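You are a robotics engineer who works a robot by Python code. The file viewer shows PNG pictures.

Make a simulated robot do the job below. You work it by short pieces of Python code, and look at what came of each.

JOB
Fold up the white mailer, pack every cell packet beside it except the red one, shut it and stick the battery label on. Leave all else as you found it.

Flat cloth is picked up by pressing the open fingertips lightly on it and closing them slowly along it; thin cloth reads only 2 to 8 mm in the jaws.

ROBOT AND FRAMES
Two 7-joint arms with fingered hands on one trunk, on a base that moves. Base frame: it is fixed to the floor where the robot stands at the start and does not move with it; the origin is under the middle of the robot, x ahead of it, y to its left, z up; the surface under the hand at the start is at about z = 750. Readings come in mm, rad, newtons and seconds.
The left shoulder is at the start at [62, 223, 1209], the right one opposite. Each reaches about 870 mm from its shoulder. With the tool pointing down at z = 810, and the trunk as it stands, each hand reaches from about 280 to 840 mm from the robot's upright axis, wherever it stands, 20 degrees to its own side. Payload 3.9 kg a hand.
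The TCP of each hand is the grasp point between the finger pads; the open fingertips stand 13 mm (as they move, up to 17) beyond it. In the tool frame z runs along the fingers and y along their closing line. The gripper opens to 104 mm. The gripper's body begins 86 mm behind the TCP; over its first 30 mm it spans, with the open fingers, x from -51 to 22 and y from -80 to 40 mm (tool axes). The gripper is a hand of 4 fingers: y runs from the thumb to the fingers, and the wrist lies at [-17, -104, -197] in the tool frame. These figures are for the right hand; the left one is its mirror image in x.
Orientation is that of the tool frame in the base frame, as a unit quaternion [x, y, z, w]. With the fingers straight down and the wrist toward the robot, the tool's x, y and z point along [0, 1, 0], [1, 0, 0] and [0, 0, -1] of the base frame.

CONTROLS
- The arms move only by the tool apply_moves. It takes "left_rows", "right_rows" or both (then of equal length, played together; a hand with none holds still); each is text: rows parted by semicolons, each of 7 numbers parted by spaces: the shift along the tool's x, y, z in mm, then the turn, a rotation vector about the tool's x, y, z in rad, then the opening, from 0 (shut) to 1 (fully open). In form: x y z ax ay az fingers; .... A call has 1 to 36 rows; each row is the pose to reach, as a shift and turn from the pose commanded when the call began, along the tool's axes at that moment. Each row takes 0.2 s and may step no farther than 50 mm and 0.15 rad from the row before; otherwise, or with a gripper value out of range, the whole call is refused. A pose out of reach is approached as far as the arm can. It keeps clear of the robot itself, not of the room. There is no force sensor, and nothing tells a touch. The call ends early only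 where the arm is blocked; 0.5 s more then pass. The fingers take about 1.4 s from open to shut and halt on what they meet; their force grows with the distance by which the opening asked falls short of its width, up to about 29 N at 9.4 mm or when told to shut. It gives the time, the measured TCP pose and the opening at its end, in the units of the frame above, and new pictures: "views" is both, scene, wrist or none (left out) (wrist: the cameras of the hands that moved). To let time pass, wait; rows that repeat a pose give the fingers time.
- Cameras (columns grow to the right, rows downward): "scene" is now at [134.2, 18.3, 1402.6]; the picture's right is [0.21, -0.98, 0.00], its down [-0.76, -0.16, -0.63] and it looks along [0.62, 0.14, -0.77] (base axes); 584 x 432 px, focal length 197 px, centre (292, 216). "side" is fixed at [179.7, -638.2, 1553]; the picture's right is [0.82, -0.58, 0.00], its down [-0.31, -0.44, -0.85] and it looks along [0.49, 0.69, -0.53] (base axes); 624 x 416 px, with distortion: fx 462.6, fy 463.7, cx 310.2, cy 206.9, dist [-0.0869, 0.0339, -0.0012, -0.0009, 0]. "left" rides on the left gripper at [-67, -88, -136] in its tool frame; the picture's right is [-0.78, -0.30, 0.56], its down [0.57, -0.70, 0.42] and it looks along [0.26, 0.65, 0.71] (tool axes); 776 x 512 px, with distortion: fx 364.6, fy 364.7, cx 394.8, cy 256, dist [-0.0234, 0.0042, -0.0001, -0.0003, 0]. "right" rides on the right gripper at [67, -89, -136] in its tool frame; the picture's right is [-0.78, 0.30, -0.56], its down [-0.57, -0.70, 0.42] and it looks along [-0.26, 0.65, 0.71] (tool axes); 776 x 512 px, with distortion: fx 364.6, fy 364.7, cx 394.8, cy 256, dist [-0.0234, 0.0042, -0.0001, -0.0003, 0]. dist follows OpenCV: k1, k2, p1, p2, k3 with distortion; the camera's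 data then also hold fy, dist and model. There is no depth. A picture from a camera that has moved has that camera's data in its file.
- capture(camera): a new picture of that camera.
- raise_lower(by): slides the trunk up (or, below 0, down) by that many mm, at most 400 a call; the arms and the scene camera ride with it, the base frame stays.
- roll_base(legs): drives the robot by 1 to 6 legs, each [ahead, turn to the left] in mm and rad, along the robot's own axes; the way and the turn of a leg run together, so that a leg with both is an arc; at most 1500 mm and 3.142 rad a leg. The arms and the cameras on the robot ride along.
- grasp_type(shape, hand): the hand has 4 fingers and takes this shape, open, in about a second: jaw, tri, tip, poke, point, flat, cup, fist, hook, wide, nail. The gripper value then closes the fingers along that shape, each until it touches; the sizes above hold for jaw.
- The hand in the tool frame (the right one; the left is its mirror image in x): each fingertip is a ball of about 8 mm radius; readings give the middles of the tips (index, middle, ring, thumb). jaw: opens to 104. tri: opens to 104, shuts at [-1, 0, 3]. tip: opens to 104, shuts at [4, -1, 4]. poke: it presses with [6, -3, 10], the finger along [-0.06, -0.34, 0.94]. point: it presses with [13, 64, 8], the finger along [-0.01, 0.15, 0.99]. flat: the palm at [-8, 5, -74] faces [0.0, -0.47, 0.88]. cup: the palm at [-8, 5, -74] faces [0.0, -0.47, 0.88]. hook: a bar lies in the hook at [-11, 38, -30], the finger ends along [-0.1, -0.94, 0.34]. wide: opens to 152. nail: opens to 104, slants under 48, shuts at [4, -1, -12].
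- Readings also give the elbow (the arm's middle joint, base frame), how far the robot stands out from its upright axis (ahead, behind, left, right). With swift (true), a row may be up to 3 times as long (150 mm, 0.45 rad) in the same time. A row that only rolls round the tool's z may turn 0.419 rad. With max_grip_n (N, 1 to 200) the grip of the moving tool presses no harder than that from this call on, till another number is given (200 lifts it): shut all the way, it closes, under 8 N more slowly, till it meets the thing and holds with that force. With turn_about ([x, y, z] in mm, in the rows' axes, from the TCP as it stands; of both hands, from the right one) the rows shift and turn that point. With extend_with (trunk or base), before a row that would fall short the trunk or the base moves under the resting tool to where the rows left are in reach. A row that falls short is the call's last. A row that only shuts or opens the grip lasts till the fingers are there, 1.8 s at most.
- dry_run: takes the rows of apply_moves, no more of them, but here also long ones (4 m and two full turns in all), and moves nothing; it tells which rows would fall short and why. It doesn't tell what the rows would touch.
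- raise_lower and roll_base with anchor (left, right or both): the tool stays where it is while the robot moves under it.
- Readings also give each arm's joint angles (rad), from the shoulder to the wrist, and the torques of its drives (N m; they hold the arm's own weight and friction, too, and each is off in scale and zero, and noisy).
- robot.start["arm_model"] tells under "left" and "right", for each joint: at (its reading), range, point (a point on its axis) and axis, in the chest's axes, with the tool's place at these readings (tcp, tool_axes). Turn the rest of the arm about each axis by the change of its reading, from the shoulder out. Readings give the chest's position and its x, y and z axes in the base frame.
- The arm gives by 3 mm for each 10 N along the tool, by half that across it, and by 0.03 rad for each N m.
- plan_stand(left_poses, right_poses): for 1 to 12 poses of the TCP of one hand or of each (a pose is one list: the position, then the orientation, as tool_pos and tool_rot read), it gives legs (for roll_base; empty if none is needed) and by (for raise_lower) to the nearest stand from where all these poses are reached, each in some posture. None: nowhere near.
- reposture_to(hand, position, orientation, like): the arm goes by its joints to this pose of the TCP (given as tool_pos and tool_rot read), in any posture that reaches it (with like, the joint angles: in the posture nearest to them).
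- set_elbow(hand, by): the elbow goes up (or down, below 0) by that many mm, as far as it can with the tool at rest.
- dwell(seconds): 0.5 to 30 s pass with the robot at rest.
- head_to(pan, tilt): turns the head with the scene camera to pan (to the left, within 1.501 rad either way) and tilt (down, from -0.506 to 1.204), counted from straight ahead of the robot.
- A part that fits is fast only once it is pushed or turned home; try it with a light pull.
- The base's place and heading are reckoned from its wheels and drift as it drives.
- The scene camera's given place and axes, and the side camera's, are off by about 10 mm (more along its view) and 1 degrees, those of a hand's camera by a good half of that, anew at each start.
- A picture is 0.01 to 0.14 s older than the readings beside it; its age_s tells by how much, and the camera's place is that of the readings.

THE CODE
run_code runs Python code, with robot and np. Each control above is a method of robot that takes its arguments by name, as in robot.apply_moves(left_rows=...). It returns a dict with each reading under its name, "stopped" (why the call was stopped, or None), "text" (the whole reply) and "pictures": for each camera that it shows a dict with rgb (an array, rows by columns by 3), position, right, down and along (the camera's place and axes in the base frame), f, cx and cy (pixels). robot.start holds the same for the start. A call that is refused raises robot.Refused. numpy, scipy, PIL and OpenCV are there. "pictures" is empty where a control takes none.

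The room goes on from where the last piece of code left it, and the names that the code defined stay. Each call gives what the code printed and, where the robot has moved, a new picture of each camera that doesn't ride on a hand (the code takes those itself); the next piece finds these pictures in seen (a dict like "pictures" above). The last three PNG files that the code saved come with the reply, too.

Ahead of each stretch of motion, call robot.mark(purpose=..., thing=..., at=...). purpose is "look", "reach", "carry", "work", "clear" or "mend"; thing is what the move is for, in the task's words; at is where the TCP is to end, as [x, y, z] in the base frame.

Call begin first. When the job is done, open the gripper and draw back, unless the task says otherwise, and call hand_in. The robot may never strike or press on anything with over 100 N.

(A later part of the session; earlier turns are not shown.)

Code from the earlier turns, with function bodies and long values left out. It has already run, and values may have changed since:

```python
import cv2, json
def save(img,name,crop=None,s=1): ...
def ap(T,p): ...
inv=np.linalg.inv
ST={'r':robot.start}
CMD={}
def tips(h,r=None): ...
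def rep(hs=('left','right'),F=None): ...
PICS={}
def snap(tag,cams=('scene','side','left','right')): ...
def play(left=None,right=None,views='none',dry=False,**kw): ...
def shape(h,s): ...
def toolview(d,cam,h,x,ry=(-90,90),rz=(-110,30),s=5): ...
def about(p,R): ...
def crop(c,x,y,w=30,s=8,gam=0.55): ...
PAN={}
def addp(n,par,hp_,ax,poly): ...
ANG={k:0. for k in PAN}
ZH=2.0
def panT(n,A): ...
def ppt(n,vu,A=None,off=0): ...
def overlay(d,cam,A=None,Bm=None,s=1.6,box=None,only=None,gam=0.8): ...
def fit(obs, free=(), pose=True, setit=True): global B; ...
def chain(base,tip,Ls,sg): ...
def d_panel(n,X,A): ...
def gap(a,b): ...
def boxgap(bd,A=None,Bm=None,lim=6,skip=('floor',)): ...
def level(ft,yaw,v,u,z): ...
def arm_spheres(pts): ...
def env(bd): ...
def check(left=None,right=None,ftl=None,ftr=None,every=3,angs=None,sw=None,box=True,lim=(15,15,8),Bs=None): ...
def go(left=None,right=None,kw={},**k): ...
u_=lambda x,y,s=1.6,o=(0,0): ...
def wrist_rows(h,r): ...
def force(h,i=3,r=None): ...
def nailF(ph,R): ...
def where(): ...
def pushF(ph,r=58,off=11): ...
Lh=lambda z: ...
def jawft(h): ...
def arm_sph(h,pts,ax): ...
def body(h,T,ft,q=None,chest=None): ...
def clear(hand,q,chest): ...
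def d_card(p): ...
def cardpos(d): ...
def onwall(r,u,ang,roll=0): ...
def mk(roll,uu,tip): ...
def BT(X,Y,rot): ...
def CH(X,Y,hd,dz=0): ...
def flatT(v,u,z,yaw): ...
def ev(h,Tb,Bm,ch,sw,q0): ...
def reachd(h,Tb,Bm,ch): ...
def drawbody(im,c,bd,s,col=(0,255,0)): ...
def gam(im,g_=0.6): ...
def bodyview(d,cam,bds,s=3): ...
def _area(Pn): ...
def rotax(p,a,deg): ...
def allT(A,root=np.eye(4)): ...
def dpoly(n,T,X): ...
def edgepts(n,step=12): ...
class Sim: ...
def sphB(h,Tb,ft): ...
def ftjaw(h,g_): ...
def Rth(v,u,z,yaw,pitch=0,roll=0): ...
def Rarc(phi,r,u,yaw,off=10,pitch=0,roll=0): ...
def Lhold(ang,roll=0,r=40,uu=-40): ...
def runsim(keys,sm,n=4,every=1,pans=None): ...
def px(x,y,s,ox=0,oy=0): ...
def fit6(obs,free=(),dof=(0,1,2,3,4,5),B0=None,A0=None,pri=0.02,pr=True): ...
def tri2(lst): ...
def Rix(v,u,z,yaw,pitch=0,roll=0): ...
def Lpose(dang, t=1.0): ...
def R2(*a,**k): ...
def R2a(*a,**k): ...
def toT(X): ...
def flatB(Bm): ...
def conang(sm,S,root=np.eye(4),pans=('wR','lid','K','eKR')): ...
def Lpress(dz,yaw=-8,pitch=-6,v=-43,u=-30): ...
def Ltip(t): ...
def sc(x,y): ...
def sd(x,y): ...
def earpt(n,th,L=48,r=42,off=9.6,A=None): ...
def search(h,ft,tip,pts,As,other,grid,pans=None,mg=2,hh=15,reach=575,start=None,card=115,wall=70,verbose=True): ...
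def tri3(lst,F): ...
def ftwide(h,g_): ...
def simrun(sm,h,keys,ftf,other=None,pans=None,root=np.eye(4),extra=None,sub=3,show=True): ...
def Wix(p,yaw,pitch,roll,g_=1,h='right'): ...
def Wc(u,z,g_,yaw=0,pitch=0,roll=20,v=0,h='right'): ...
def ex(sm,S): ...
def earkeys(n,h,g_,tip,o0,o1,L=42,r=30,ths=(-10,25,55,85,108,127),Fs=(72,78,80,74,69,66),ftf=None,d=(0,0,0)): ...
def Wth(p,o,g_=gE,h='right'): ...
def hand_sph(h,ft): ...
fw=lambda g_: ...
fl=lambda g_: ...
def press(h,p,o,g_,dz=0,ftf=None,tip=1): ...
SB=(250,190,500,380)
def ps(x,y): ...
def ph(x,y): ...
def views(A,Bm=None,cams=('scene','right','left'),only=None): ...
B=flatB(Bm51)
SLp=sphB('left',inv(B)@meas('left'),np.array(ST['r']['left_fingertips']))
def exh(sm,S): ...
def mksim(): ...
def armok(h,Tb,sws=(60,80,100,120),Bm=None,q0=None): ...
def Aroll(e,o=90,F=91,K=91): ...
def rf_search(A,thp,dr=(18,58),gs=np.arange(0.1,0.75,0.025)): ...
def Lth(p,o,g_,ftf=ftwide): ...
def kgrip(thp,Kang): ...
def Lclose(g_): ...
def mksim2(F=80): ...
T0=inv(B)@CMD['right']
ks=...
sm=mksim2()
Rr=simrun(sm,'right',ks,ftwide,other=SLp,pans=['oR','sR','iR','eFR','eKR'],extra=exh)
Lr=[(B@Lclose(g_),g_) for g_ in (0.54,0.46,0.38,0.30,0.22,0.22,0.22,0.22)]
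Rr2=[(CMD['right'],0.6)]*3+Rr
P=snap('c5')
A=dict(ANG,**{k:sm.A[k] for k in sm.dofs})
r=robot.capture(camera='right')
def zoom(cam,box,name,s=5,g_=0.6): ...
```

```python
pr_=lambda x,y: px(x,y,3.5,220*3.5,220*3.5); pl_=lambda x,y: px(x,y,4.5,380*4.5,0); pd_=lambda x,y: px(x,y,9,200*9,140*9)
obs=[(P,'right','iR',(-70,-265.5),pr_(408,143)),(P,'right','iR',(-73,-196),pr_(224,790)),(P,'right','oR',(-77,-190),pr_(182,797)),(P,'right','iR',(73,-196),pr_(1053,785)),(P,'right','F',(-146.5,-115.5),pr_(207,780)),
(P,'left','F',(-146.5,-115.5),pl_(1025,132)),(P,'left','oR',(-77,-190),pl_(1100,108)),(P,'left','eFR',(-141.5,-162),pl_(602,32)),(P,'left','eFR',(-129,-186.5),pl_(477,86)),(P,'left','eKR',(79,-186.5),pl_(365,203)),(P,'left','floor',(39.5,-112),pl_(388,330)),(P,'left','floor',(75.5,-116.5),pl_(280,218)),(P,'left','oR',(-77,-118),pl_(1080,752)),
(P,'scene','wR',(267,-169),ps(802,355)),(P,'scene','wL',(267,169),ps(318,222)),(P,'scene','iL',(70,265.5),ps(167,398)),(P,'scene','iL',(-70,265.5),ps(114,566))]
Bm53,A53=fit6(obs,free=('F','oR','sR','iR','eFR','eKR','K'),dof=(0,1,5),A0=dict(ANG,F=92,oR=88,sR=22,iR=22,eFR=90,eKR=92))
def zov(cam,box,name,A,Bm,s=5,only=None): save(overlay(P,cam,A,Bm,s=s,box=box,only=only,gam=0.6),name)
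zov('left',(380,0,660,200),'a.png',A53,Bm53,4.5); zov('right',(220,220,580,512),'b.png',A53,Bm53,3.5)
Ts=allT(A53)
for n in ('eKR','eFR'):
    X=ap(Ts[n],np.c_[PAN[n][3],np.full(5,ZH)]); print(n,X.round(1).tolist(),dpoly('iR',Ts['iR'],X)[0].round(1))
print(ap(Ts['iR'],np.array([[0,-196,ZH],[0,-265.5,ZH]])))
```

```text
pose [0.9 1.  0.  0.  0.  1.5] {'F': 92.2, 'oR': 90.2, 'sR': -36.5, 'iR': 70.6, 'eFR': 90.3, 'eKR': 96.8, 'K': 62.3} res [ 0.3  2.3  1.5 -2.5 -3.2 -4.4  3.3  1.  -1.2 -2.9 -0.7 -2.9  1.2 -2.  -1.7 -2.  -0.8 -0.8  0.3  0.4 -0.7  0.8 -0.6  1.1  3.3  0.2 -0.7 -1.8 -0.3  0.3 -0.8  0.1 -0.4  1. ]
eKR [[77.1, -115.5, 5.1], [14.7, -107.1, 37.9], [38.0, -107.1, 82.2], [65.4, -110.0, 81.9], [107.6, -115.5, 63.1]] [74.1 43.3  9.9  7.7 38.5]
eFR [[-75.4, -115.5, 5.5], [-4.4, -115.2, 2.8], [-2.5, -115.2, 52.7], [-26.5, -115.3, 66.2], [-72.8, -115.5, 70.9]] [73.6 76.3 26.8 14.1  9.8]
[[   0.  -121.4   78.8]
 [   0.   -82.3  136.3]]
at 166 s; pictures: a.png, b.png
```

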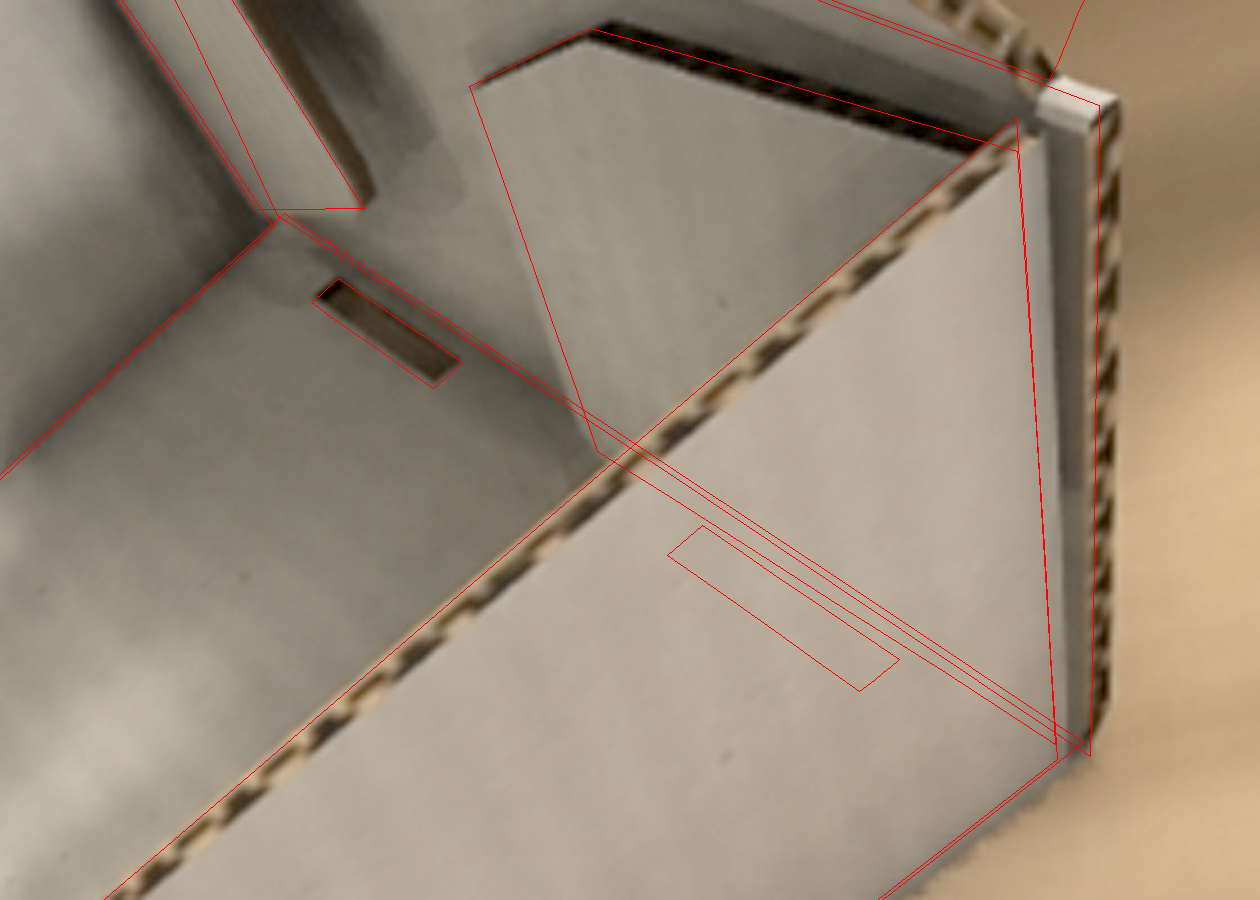

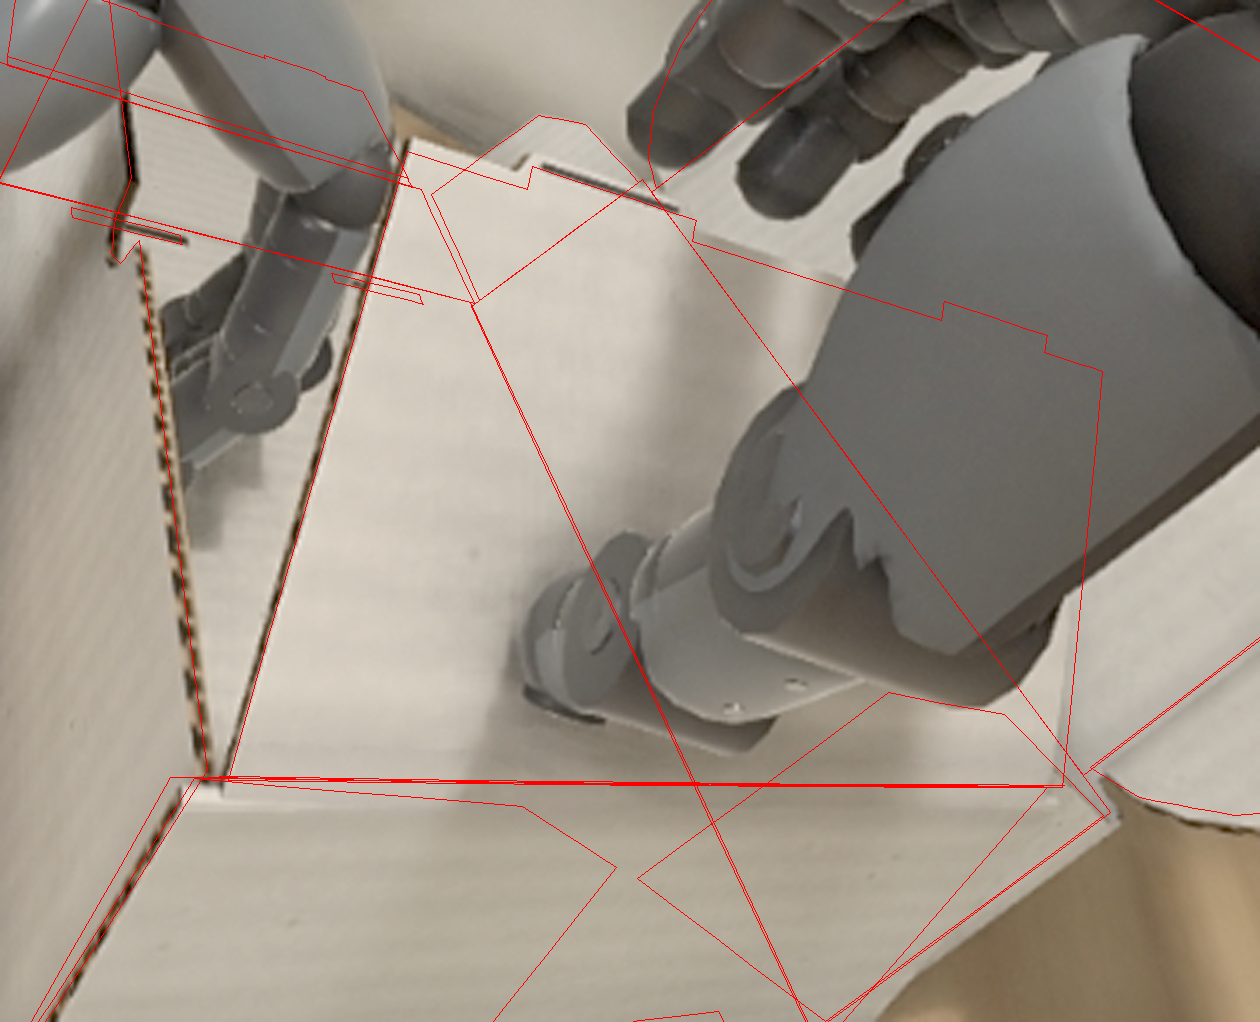

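```python
Lr=[(B@Lclose(g_),g_) for g_ in (0.30,0.38,0.46,0.52)]
robot.mark(purpose='clear',thing='front wall of the mailer',at=Lr[-1][0][:3,3].round().tolist())
go(Lr,None,ftl=fl,ftr=fw,box=False,every=0)
rep(['right']); print(ST['r']['right_joint torques'],ST['r']['right_fingertips'])
P=snap('c6')
zov('left',(330,0,700,240),'a.png',dict(A53,sR=17,iR=17,F=76),Bm53,3.4); zov('right',(150,220,580,512),'b.png',dict(A53,sR=17,iR=17,F=76),Bm53,3)
zoom('side',(200,140,340,250),'c.png',9,1.0)
```

```text
DRY 4 ['every row is in reach']
left jaw w 58.5 tcp [-91.4   7.3  17.8] err [-3.2 -4.1  7.9] 0.016 sw 26 clr 190 50 q [0.314, 0.157, -1.604, 1.482, -0.274, -1.269, 1.672]
   tips [[-46.9, -8.2, 11.8], [-53.7, 15.3, 12.5], [-54.3, 36.3, 12.2], [-127.1, 10.3, 18.1]]
right wide w 62.0 tcp [-20.2 -80.6 122. ] err [-1.4 -2.1  2.2] 0.009 sw 104 clr 118 462 q [-0.089, 1.244, -0.906, 1.627, -0.145, 0.813, 0.822]
   tips [[-14.9, -46.3, 141.2], [4.7, -53.6, 137.4], [24.5, -63.3, 138.3], [-34.5, -109.6, 97.1]]
[5.8, 4.01, 4.54, 3.02, 0.3, 0.89, 0.12] [[9.8, 38.2, 4.0], [-11.4, 37.9, 4.1], [-32.9, 38.5, -1.1], [-0.8, -40.7, 3.2]]
at 167 s; pictures: scene, side, a.png, b.png, c.png
```

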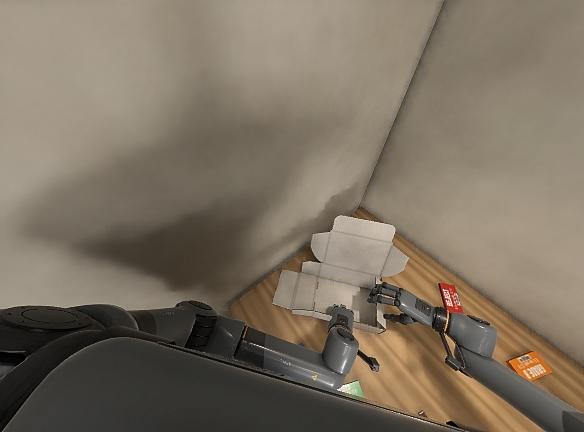

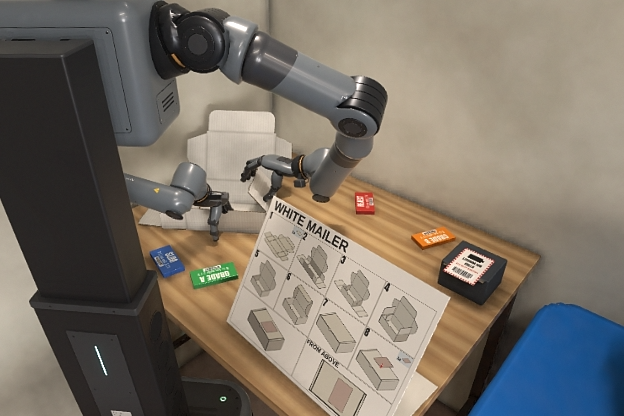

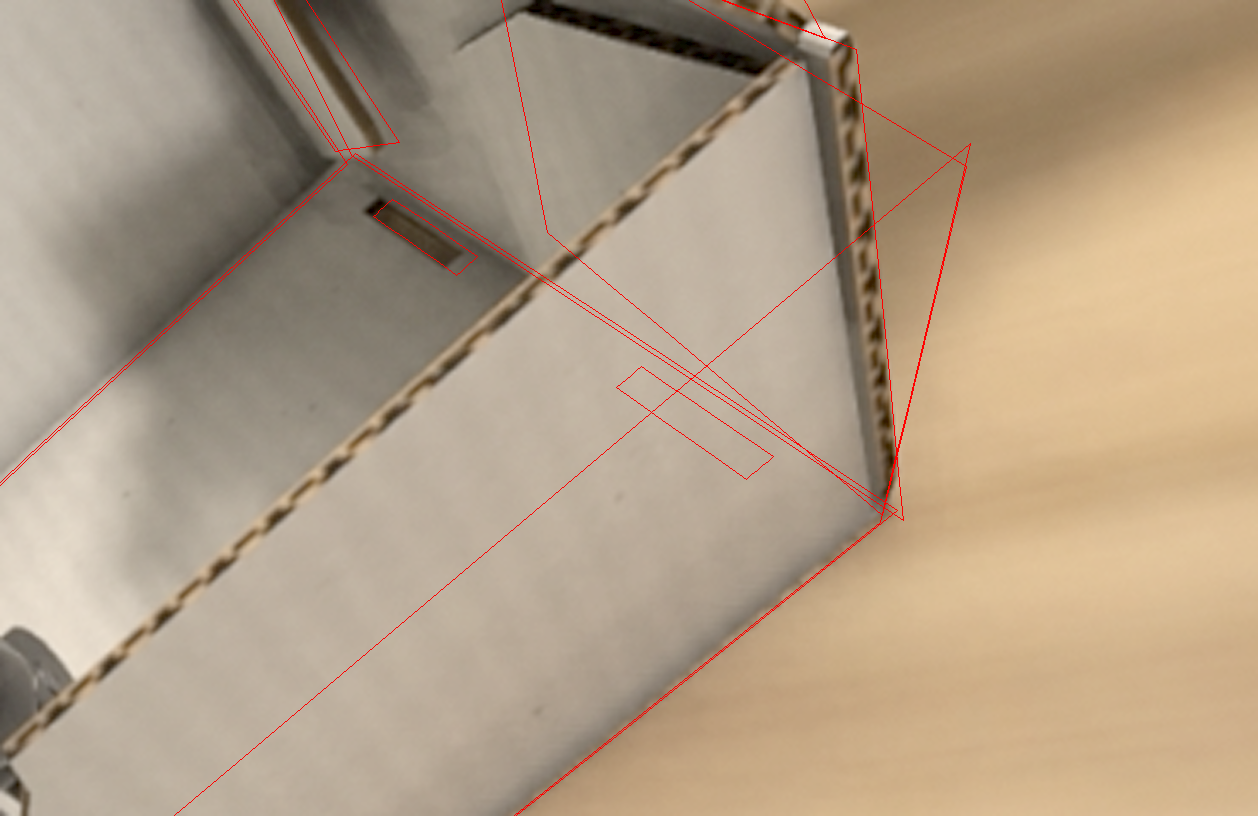

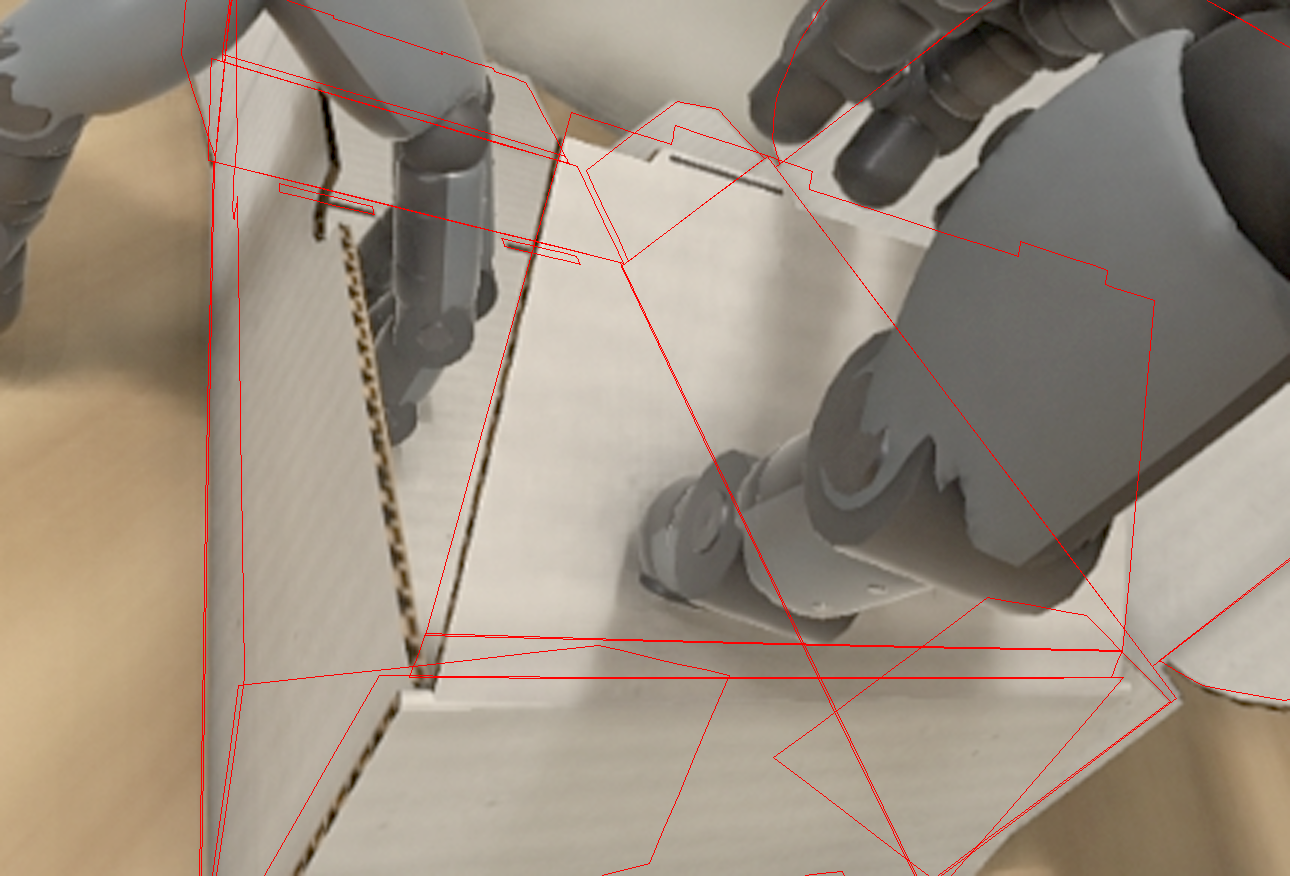

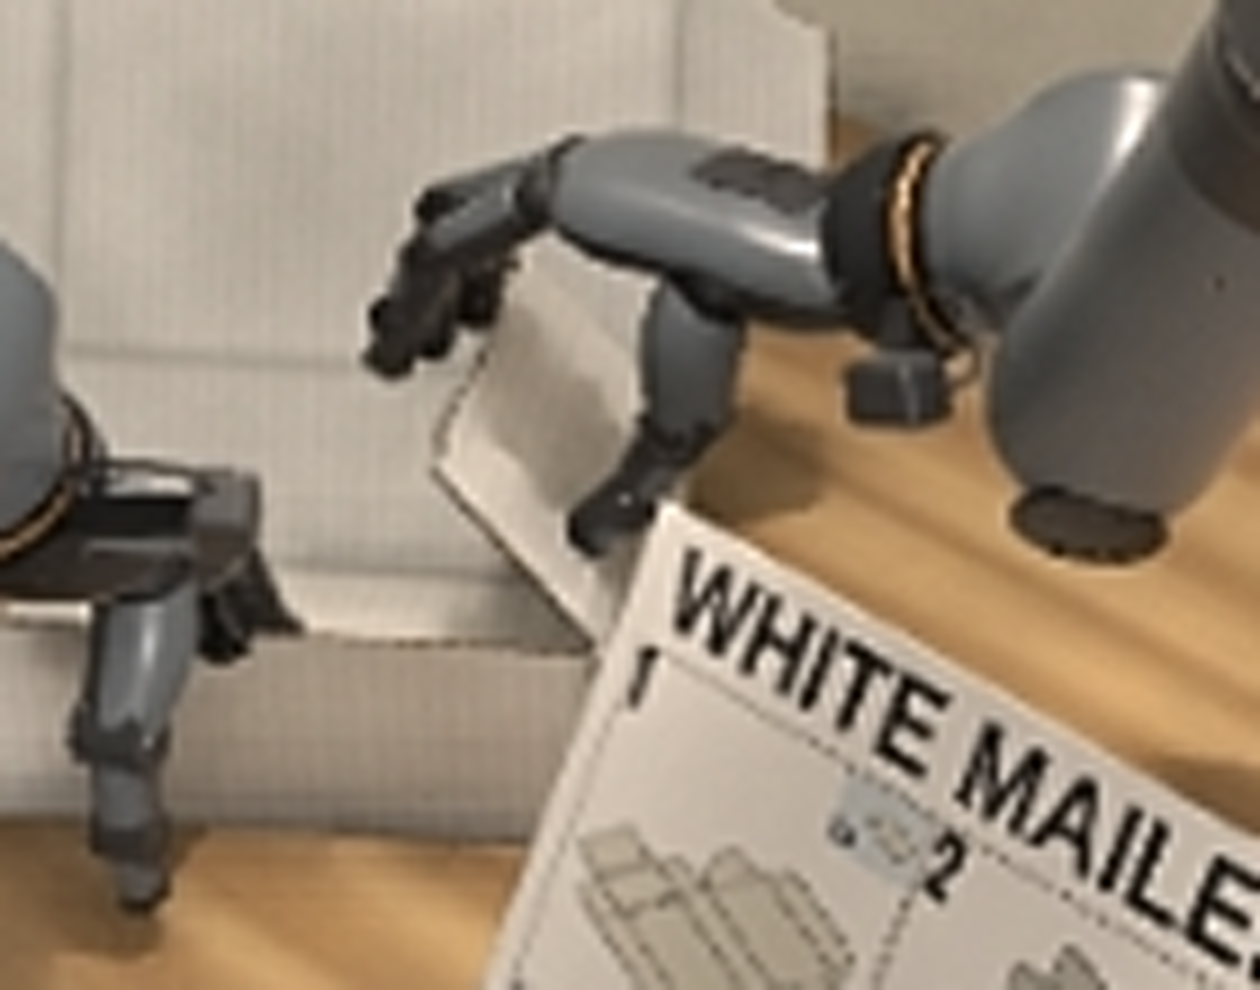

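```python
zoom('left',(520,0,610,50),'a.png',14,0.7); zoom('right',(255,400,335,470),'b.png',14,0.9)
P5=P; P=PICS['c4']; zoom('right',(215,380,305,450),'c.png',14,0.9); P=P5
```

```text
at 167 s; pictures: a.png, b.png, c.png
```

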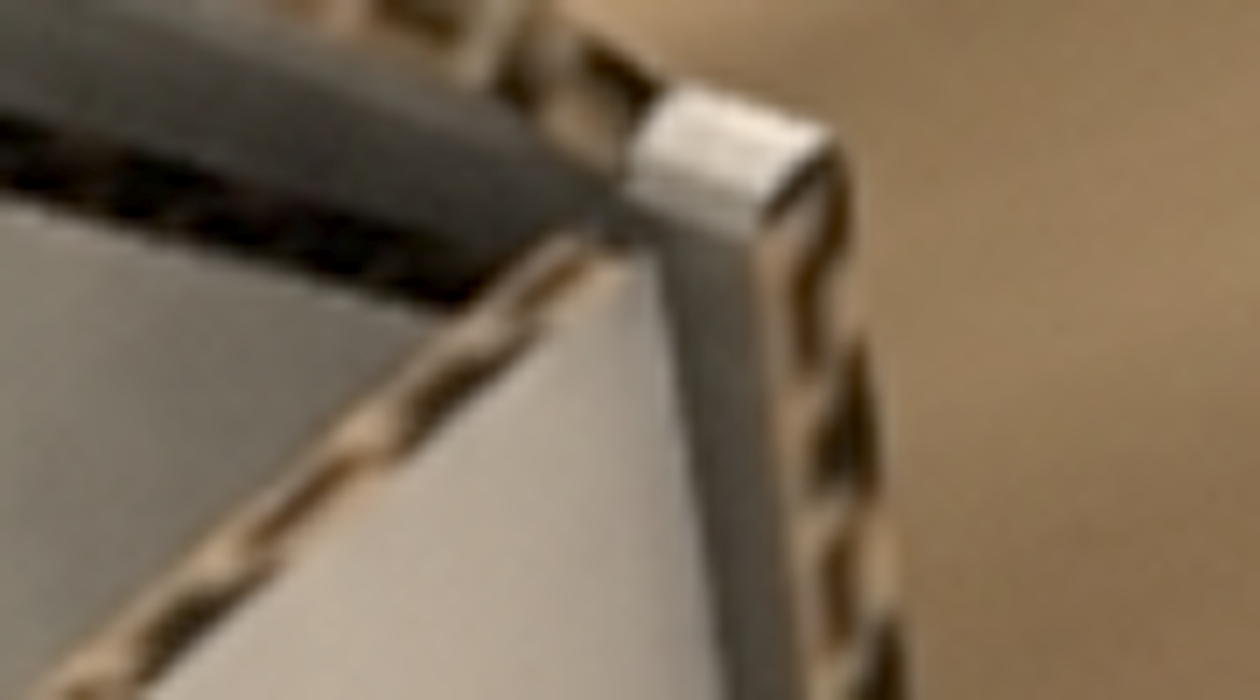

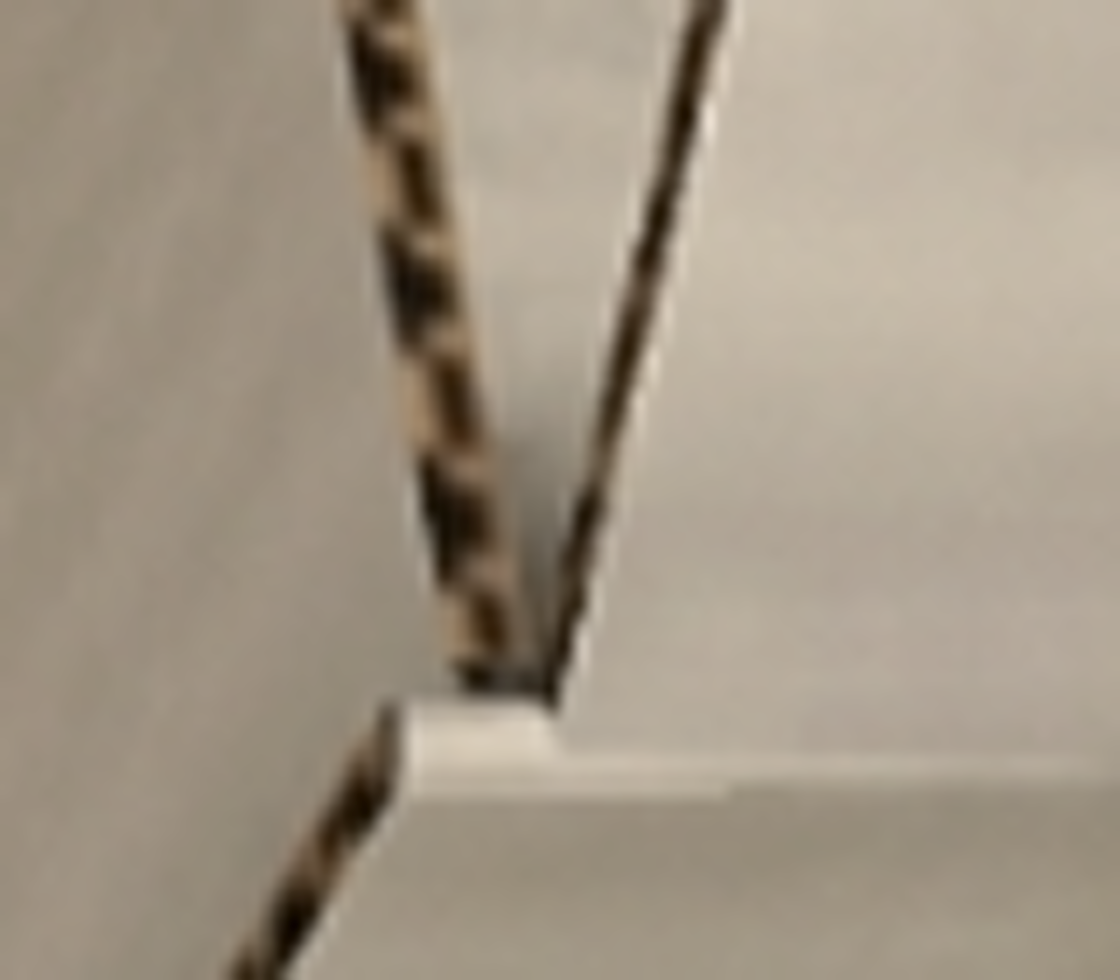

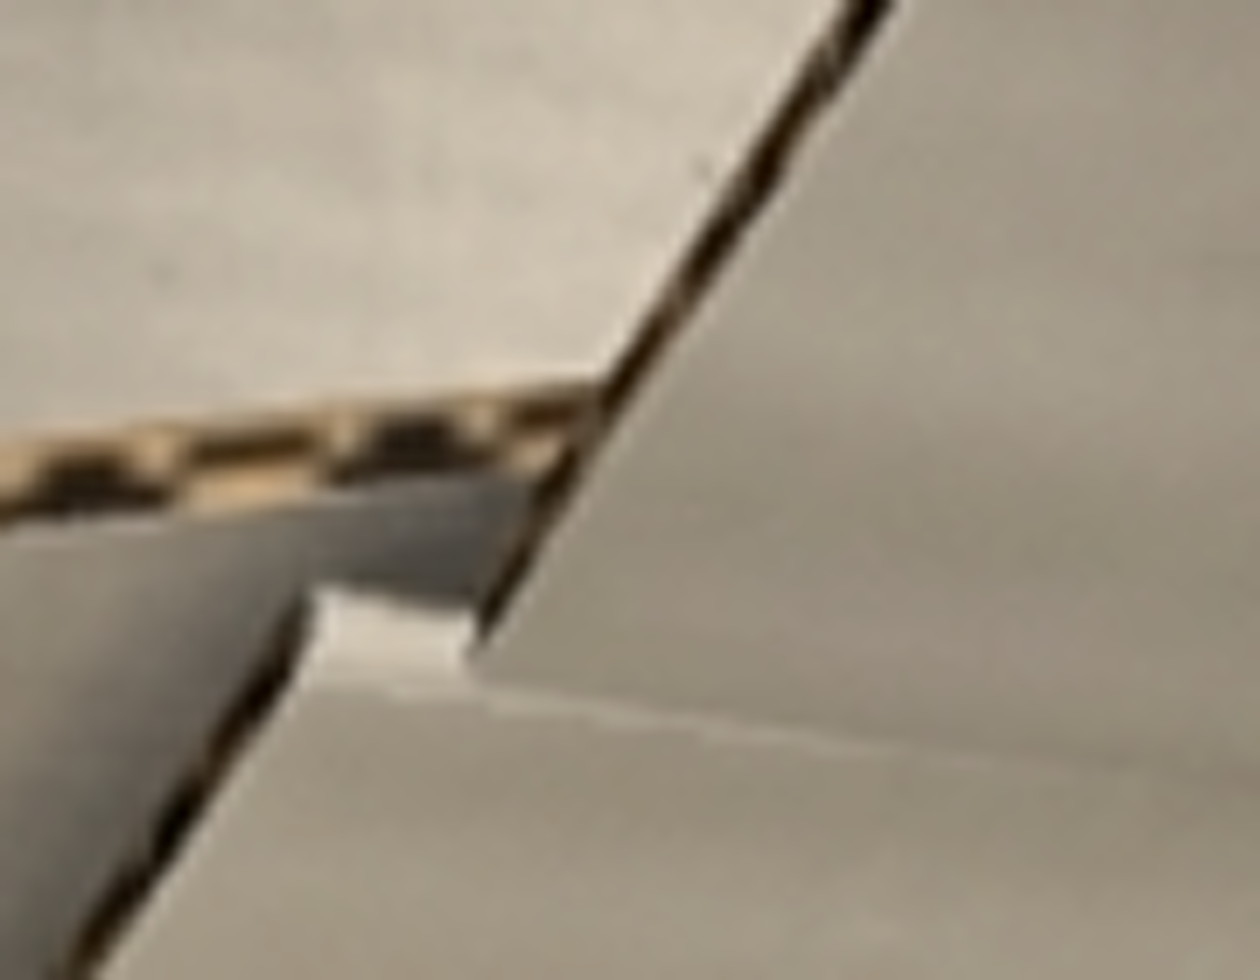

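```python
pl_=lambda x,y: px(x,y,3.4,330*3.4,0); pr_=lambda x,y: px(x,y,3,150*3,220*3)
save(overlay(P,'scene',dict(A53,sR=20,iR=20),Bm53,s=5,box=SB,only=[]),'a.png')
obs=[(P,'right','iR',(-70,-265.5),pr_(560,139)),(P,'right','oR',(-77,-189),pr_(400,700)),(P,'right','F',(-146.5,-115.5),pr_(420,687)),(P,'right','floor',(-39.5,112),pr_(330,205)),(P,'right','eKL',(129,186.5),pr_(678,101)),
(P,'left','F',(-146.5,-115.5),pl_(792,58)),(P,'left','oR',(-77,-189),pl_(840,45)),(P,'left','eKR',(79,-186.5),pl_(378,148)),(P,'left','floor',(39.5,-112),pl_(415,233)),(P,'left','floor',(75.5,-116.5),pl_(333,160)),(P,'left','oR',(-77,-118),pl_(888,510))]
Bm54,A54=fit6(obs,free=('F','oR','iR','eKR','K'),dof=(0,1,5),A0=dict(ANG,F=91,oR=90,sR=22,iR=22,eFR=90,eKR=98))
views(A54,Bm54)
print(ap(inv(Bm54),tips('right')).round(1))
```

```text
pose [3.3 1.3 0.  0.  0.  2. ] {'F': 91.1, 'oR': 89.5, 'iR': 21.6, 'eKR': 98.7, 'K': 62.5} res [-1.2 -2.8  1.3 -2.4  0.5 -5.4  0.4 -1.1 -0.1 -0.1  1.2 -2.   1.3 -2.8 -0.  -0.  -0.8  0.   1.8 -0.5  0.4 -2. ]
[[ -19.8  -47.   141.2]
 [  -0.5  -54.9  137.4]
 [  19.   -65.3  138.3]
 [ -41.5 -109.5   97.1]]
at 167 s; pictures: a.png, b.png, c.png
```

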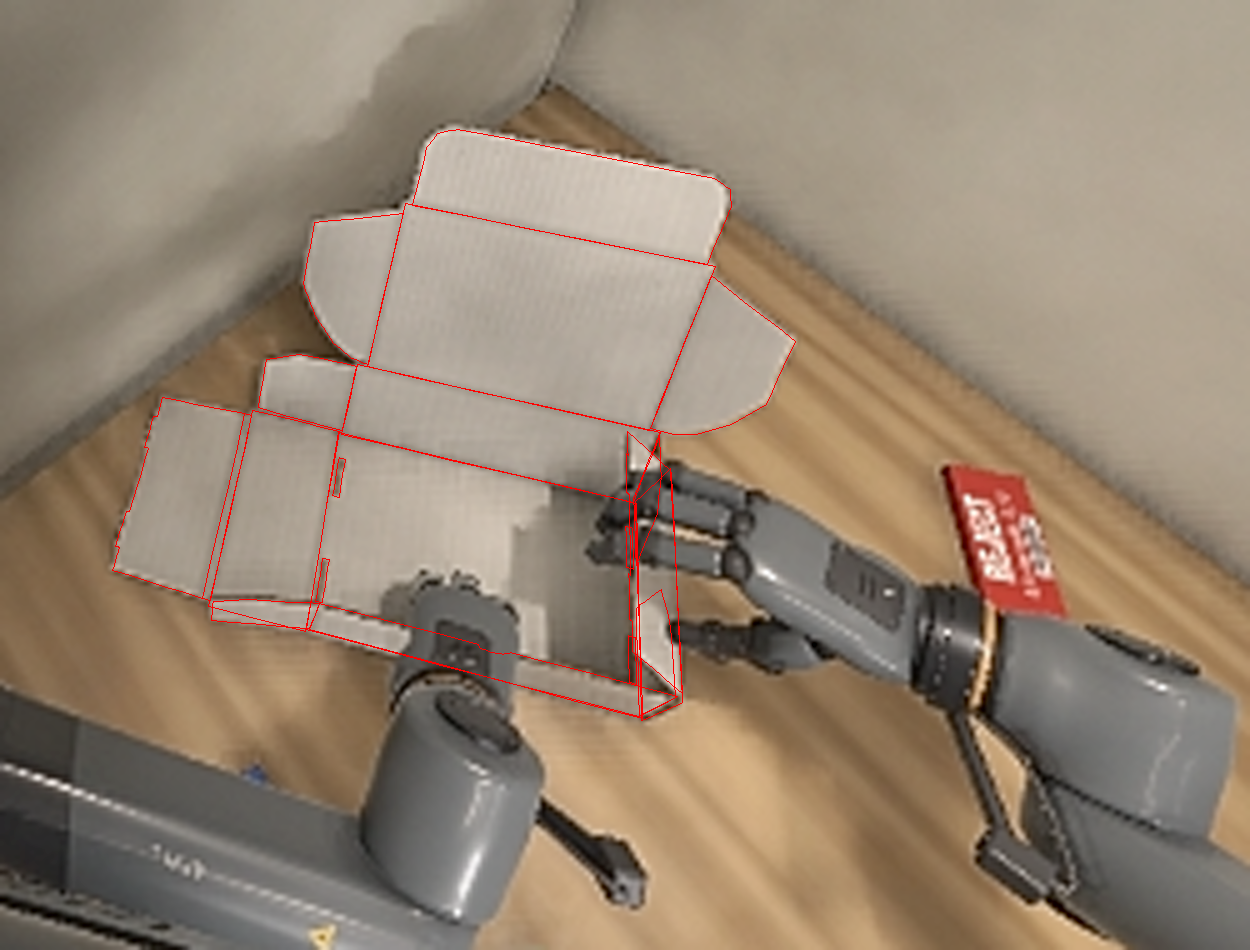

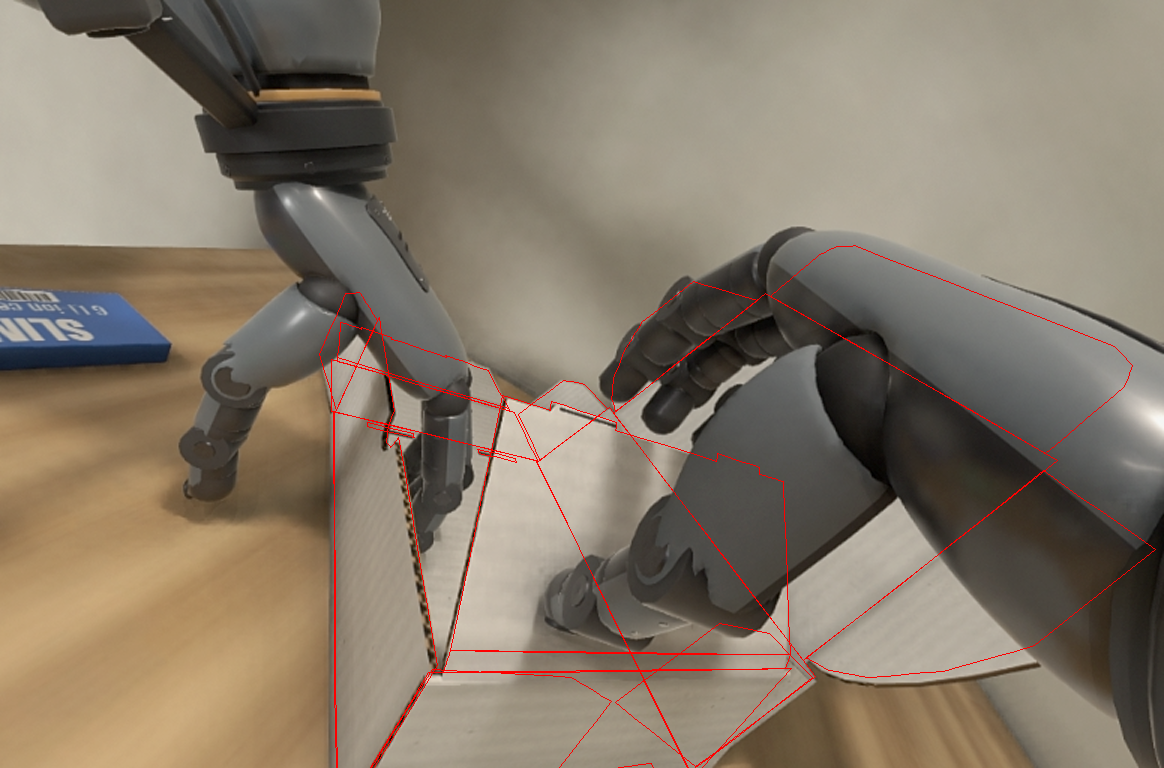

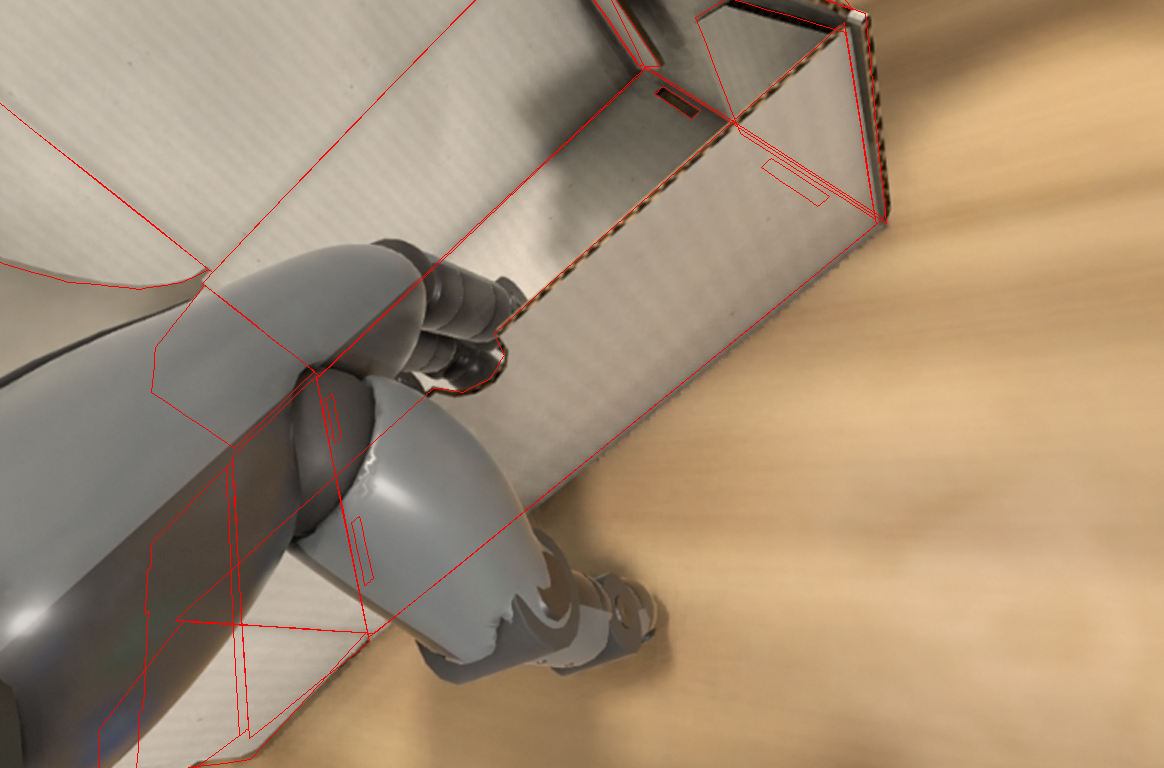

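```python
B=flatB(Bm54); ANG.update({k:A54[k] for k in ('F','oR','sR','iR','eKR','K','eFR')})
def shiftB(T,d): 
    T=T.copy(); T[:3,3]+=B[:3,:3]@np.array(d,float); return T
Rr=[(shiftB(CMD['right'],d),0.4) for d in [(0,3.5,-1),(0,6.8,-2.6),(0,9.5,-4.8)]]
robot.mark(purpose='work',thing='right inner wall of the mailer',at=Rr[-1][0][:3,3].round().tolist())
go(None,Rr,ftl=fl,ftr=fw,box=False,every=0); print(ST['r']['right_joint torques'])
P=snap('c7')
views(dict(ANG,sR=36,iR=32,eKR=112),B)
```

```text
DRY 3 ['every row is in reach']
right wide w 57.1 tcp [-25.3 -73.3 118.6] err [-0.5 -3.8  3.6] 0.010 sw 103 clr 115 455 q [-0.079, 1.225, -0.915, 1.625, -0.155, 0.796, 0.824]
   tips [[-18.8, -39.2, 137.8], [0.5, -47.1, 133.9], [20.0, -57.5, 134.8], [-40.1, -97.1, 97.0]]
[4.53, 3.97, 3.38, 2.4, 0.04, 0.6, 0.06]
at 168 s; pictures: scene, side, a.png, b.png, c.png
```

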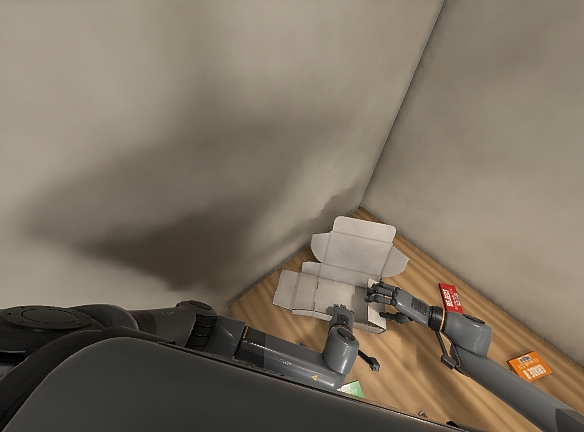

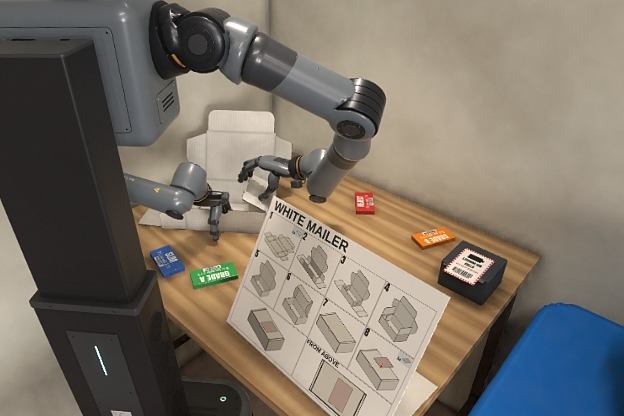

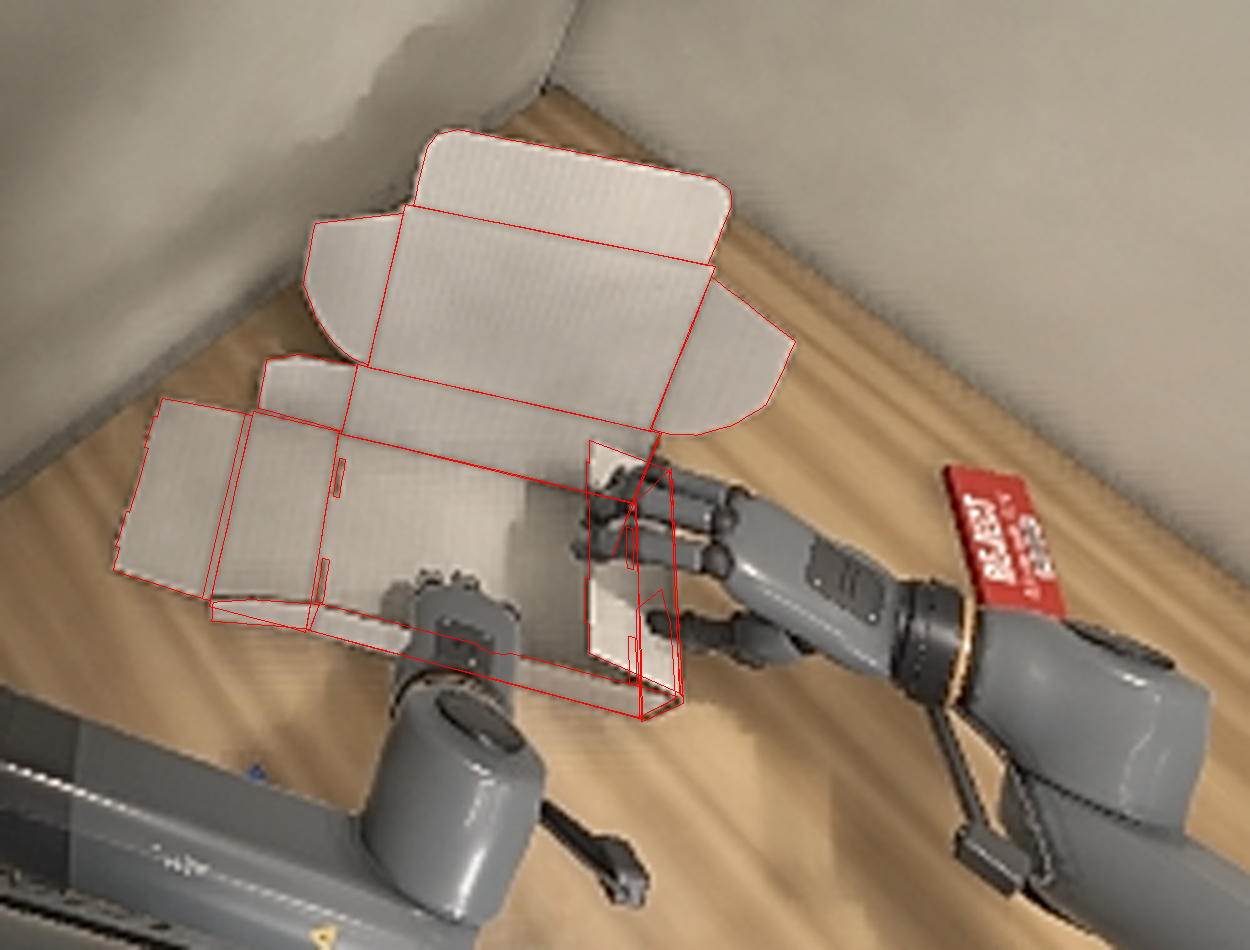

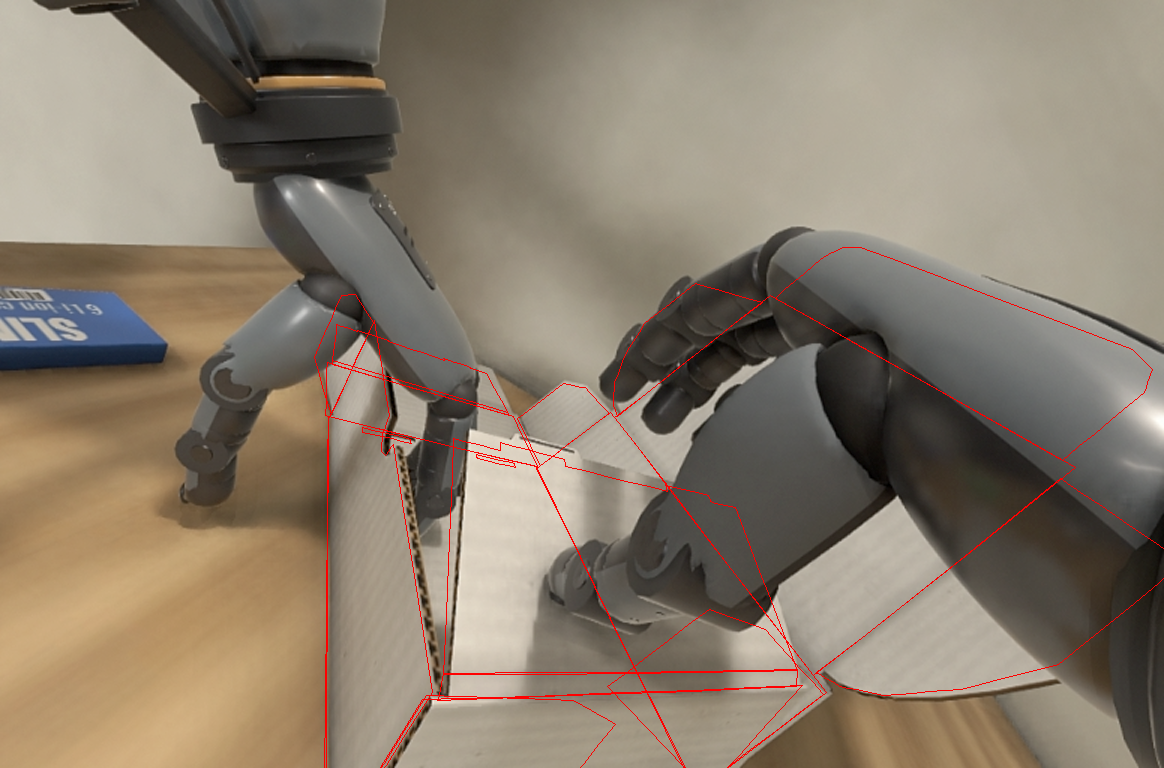

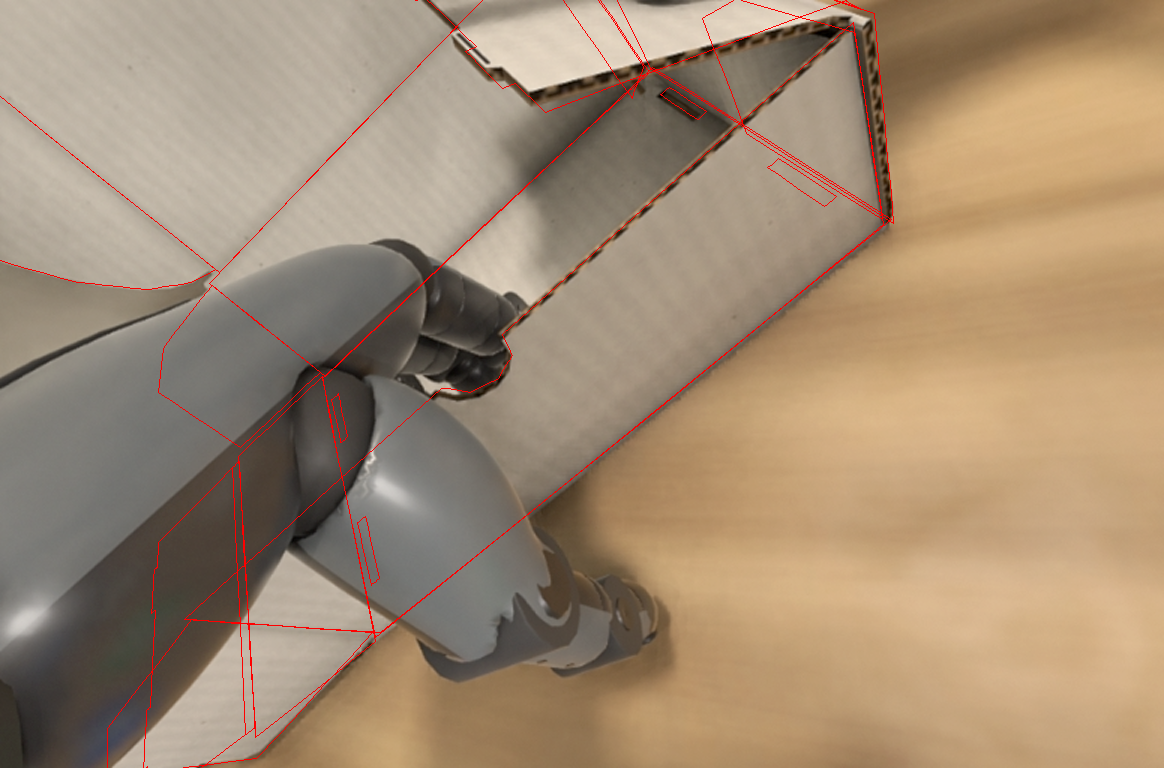

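```python
zoom('left',(480,0,600,60),'a.png',10,0.8)
obs=[(P,'right','iR',(-70,-265.5),ph(468,432)),(P,'right','oR',(-77,-189),ph(428,703)),(P,'right','F',(-146.5,-115.5),ph(440,693)),
(P,'left','F',(-146.5,-115.5),ph(845,27)),(P,'left','iR',(-70,-265.5),ph(531,98)),(P,'left','oR',(-77,-189),ph(866,22)),(P,'left','eKR',(79,-186.5),ph(641,91)),(P,'left','floor',(39.5,-112),ph(680,104)),(P,'left','oR',(-77,-118),ph(888,221)),(P,'scene','iR',(70,-265.5),ps(590,441)),(P,'scene','iL',(70,265.5),ps(162,398)),(P,'scene','iL',(-70,265.5),ps(113,569))]
Bm55,A55=fit6(obs,free=('F','oR','sR','iR','eKR'),dof=(0,1,5),A0=dict(ANG,sR=40,iR=25,eKR=108),pri=0.005)
zov('left',(330,0,620,160),'b.png',A55,Bm55,4.3)
Ts=allT(A55,inv(B)@Bm55)
for n in ('eKR',):
    X=ap(Ts[n],np.c_[PAN[n][3],np.full(5,ZH)]); print(n,X.round(1).tolist(),dpoly('iR',Ts['iR'],X)[0].round(1))
print(ap(Ts['iR'],np.array([[0,-196,ZH],[0,-265.5,ZH]])), dpoly('iR',Ts['iR'],ap(inv(B),tips('right')))[1].round(1))
```

```text
pose [ 2.2  0.5  0.   0.   0.  -0.2] {'F': 91.5, 'oR': 89.8, 'sR': 46.3, 'iR': 18.4, 'eKR': 108.5} res [-3.3 -0.2 -0.7 -2.5 -1.1 -2.9 -0.2 -3.2 -0.1 -0.8 -0.1 -3.2 -1.7 -2.  -0.1 -1.1  0.1 -0.   0.2 -1.1  0.2 -0.7 -0.  -0.6]
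eKR [[78.9, -115.3, 5.1], [19.3, -92.5, 36.2], [42.3, -92.6, 80.5], [68.7, -100.5, 80.9], [109.1, -115.4, 63.2]] [73.2 46.9  6.9  3.2 37.5]
[[   1.8 -113.4   78.2]
 [   2.   -50.6  108. ]] [[ -20.9 -288.6  -20. ]
 [  -1.6 -279.8  -19.8]
 [  18.  -270.9  -25.1]
 [ -42.  -218.7   -8.1]]
at 168 s; pictures: a.png, b.png
```

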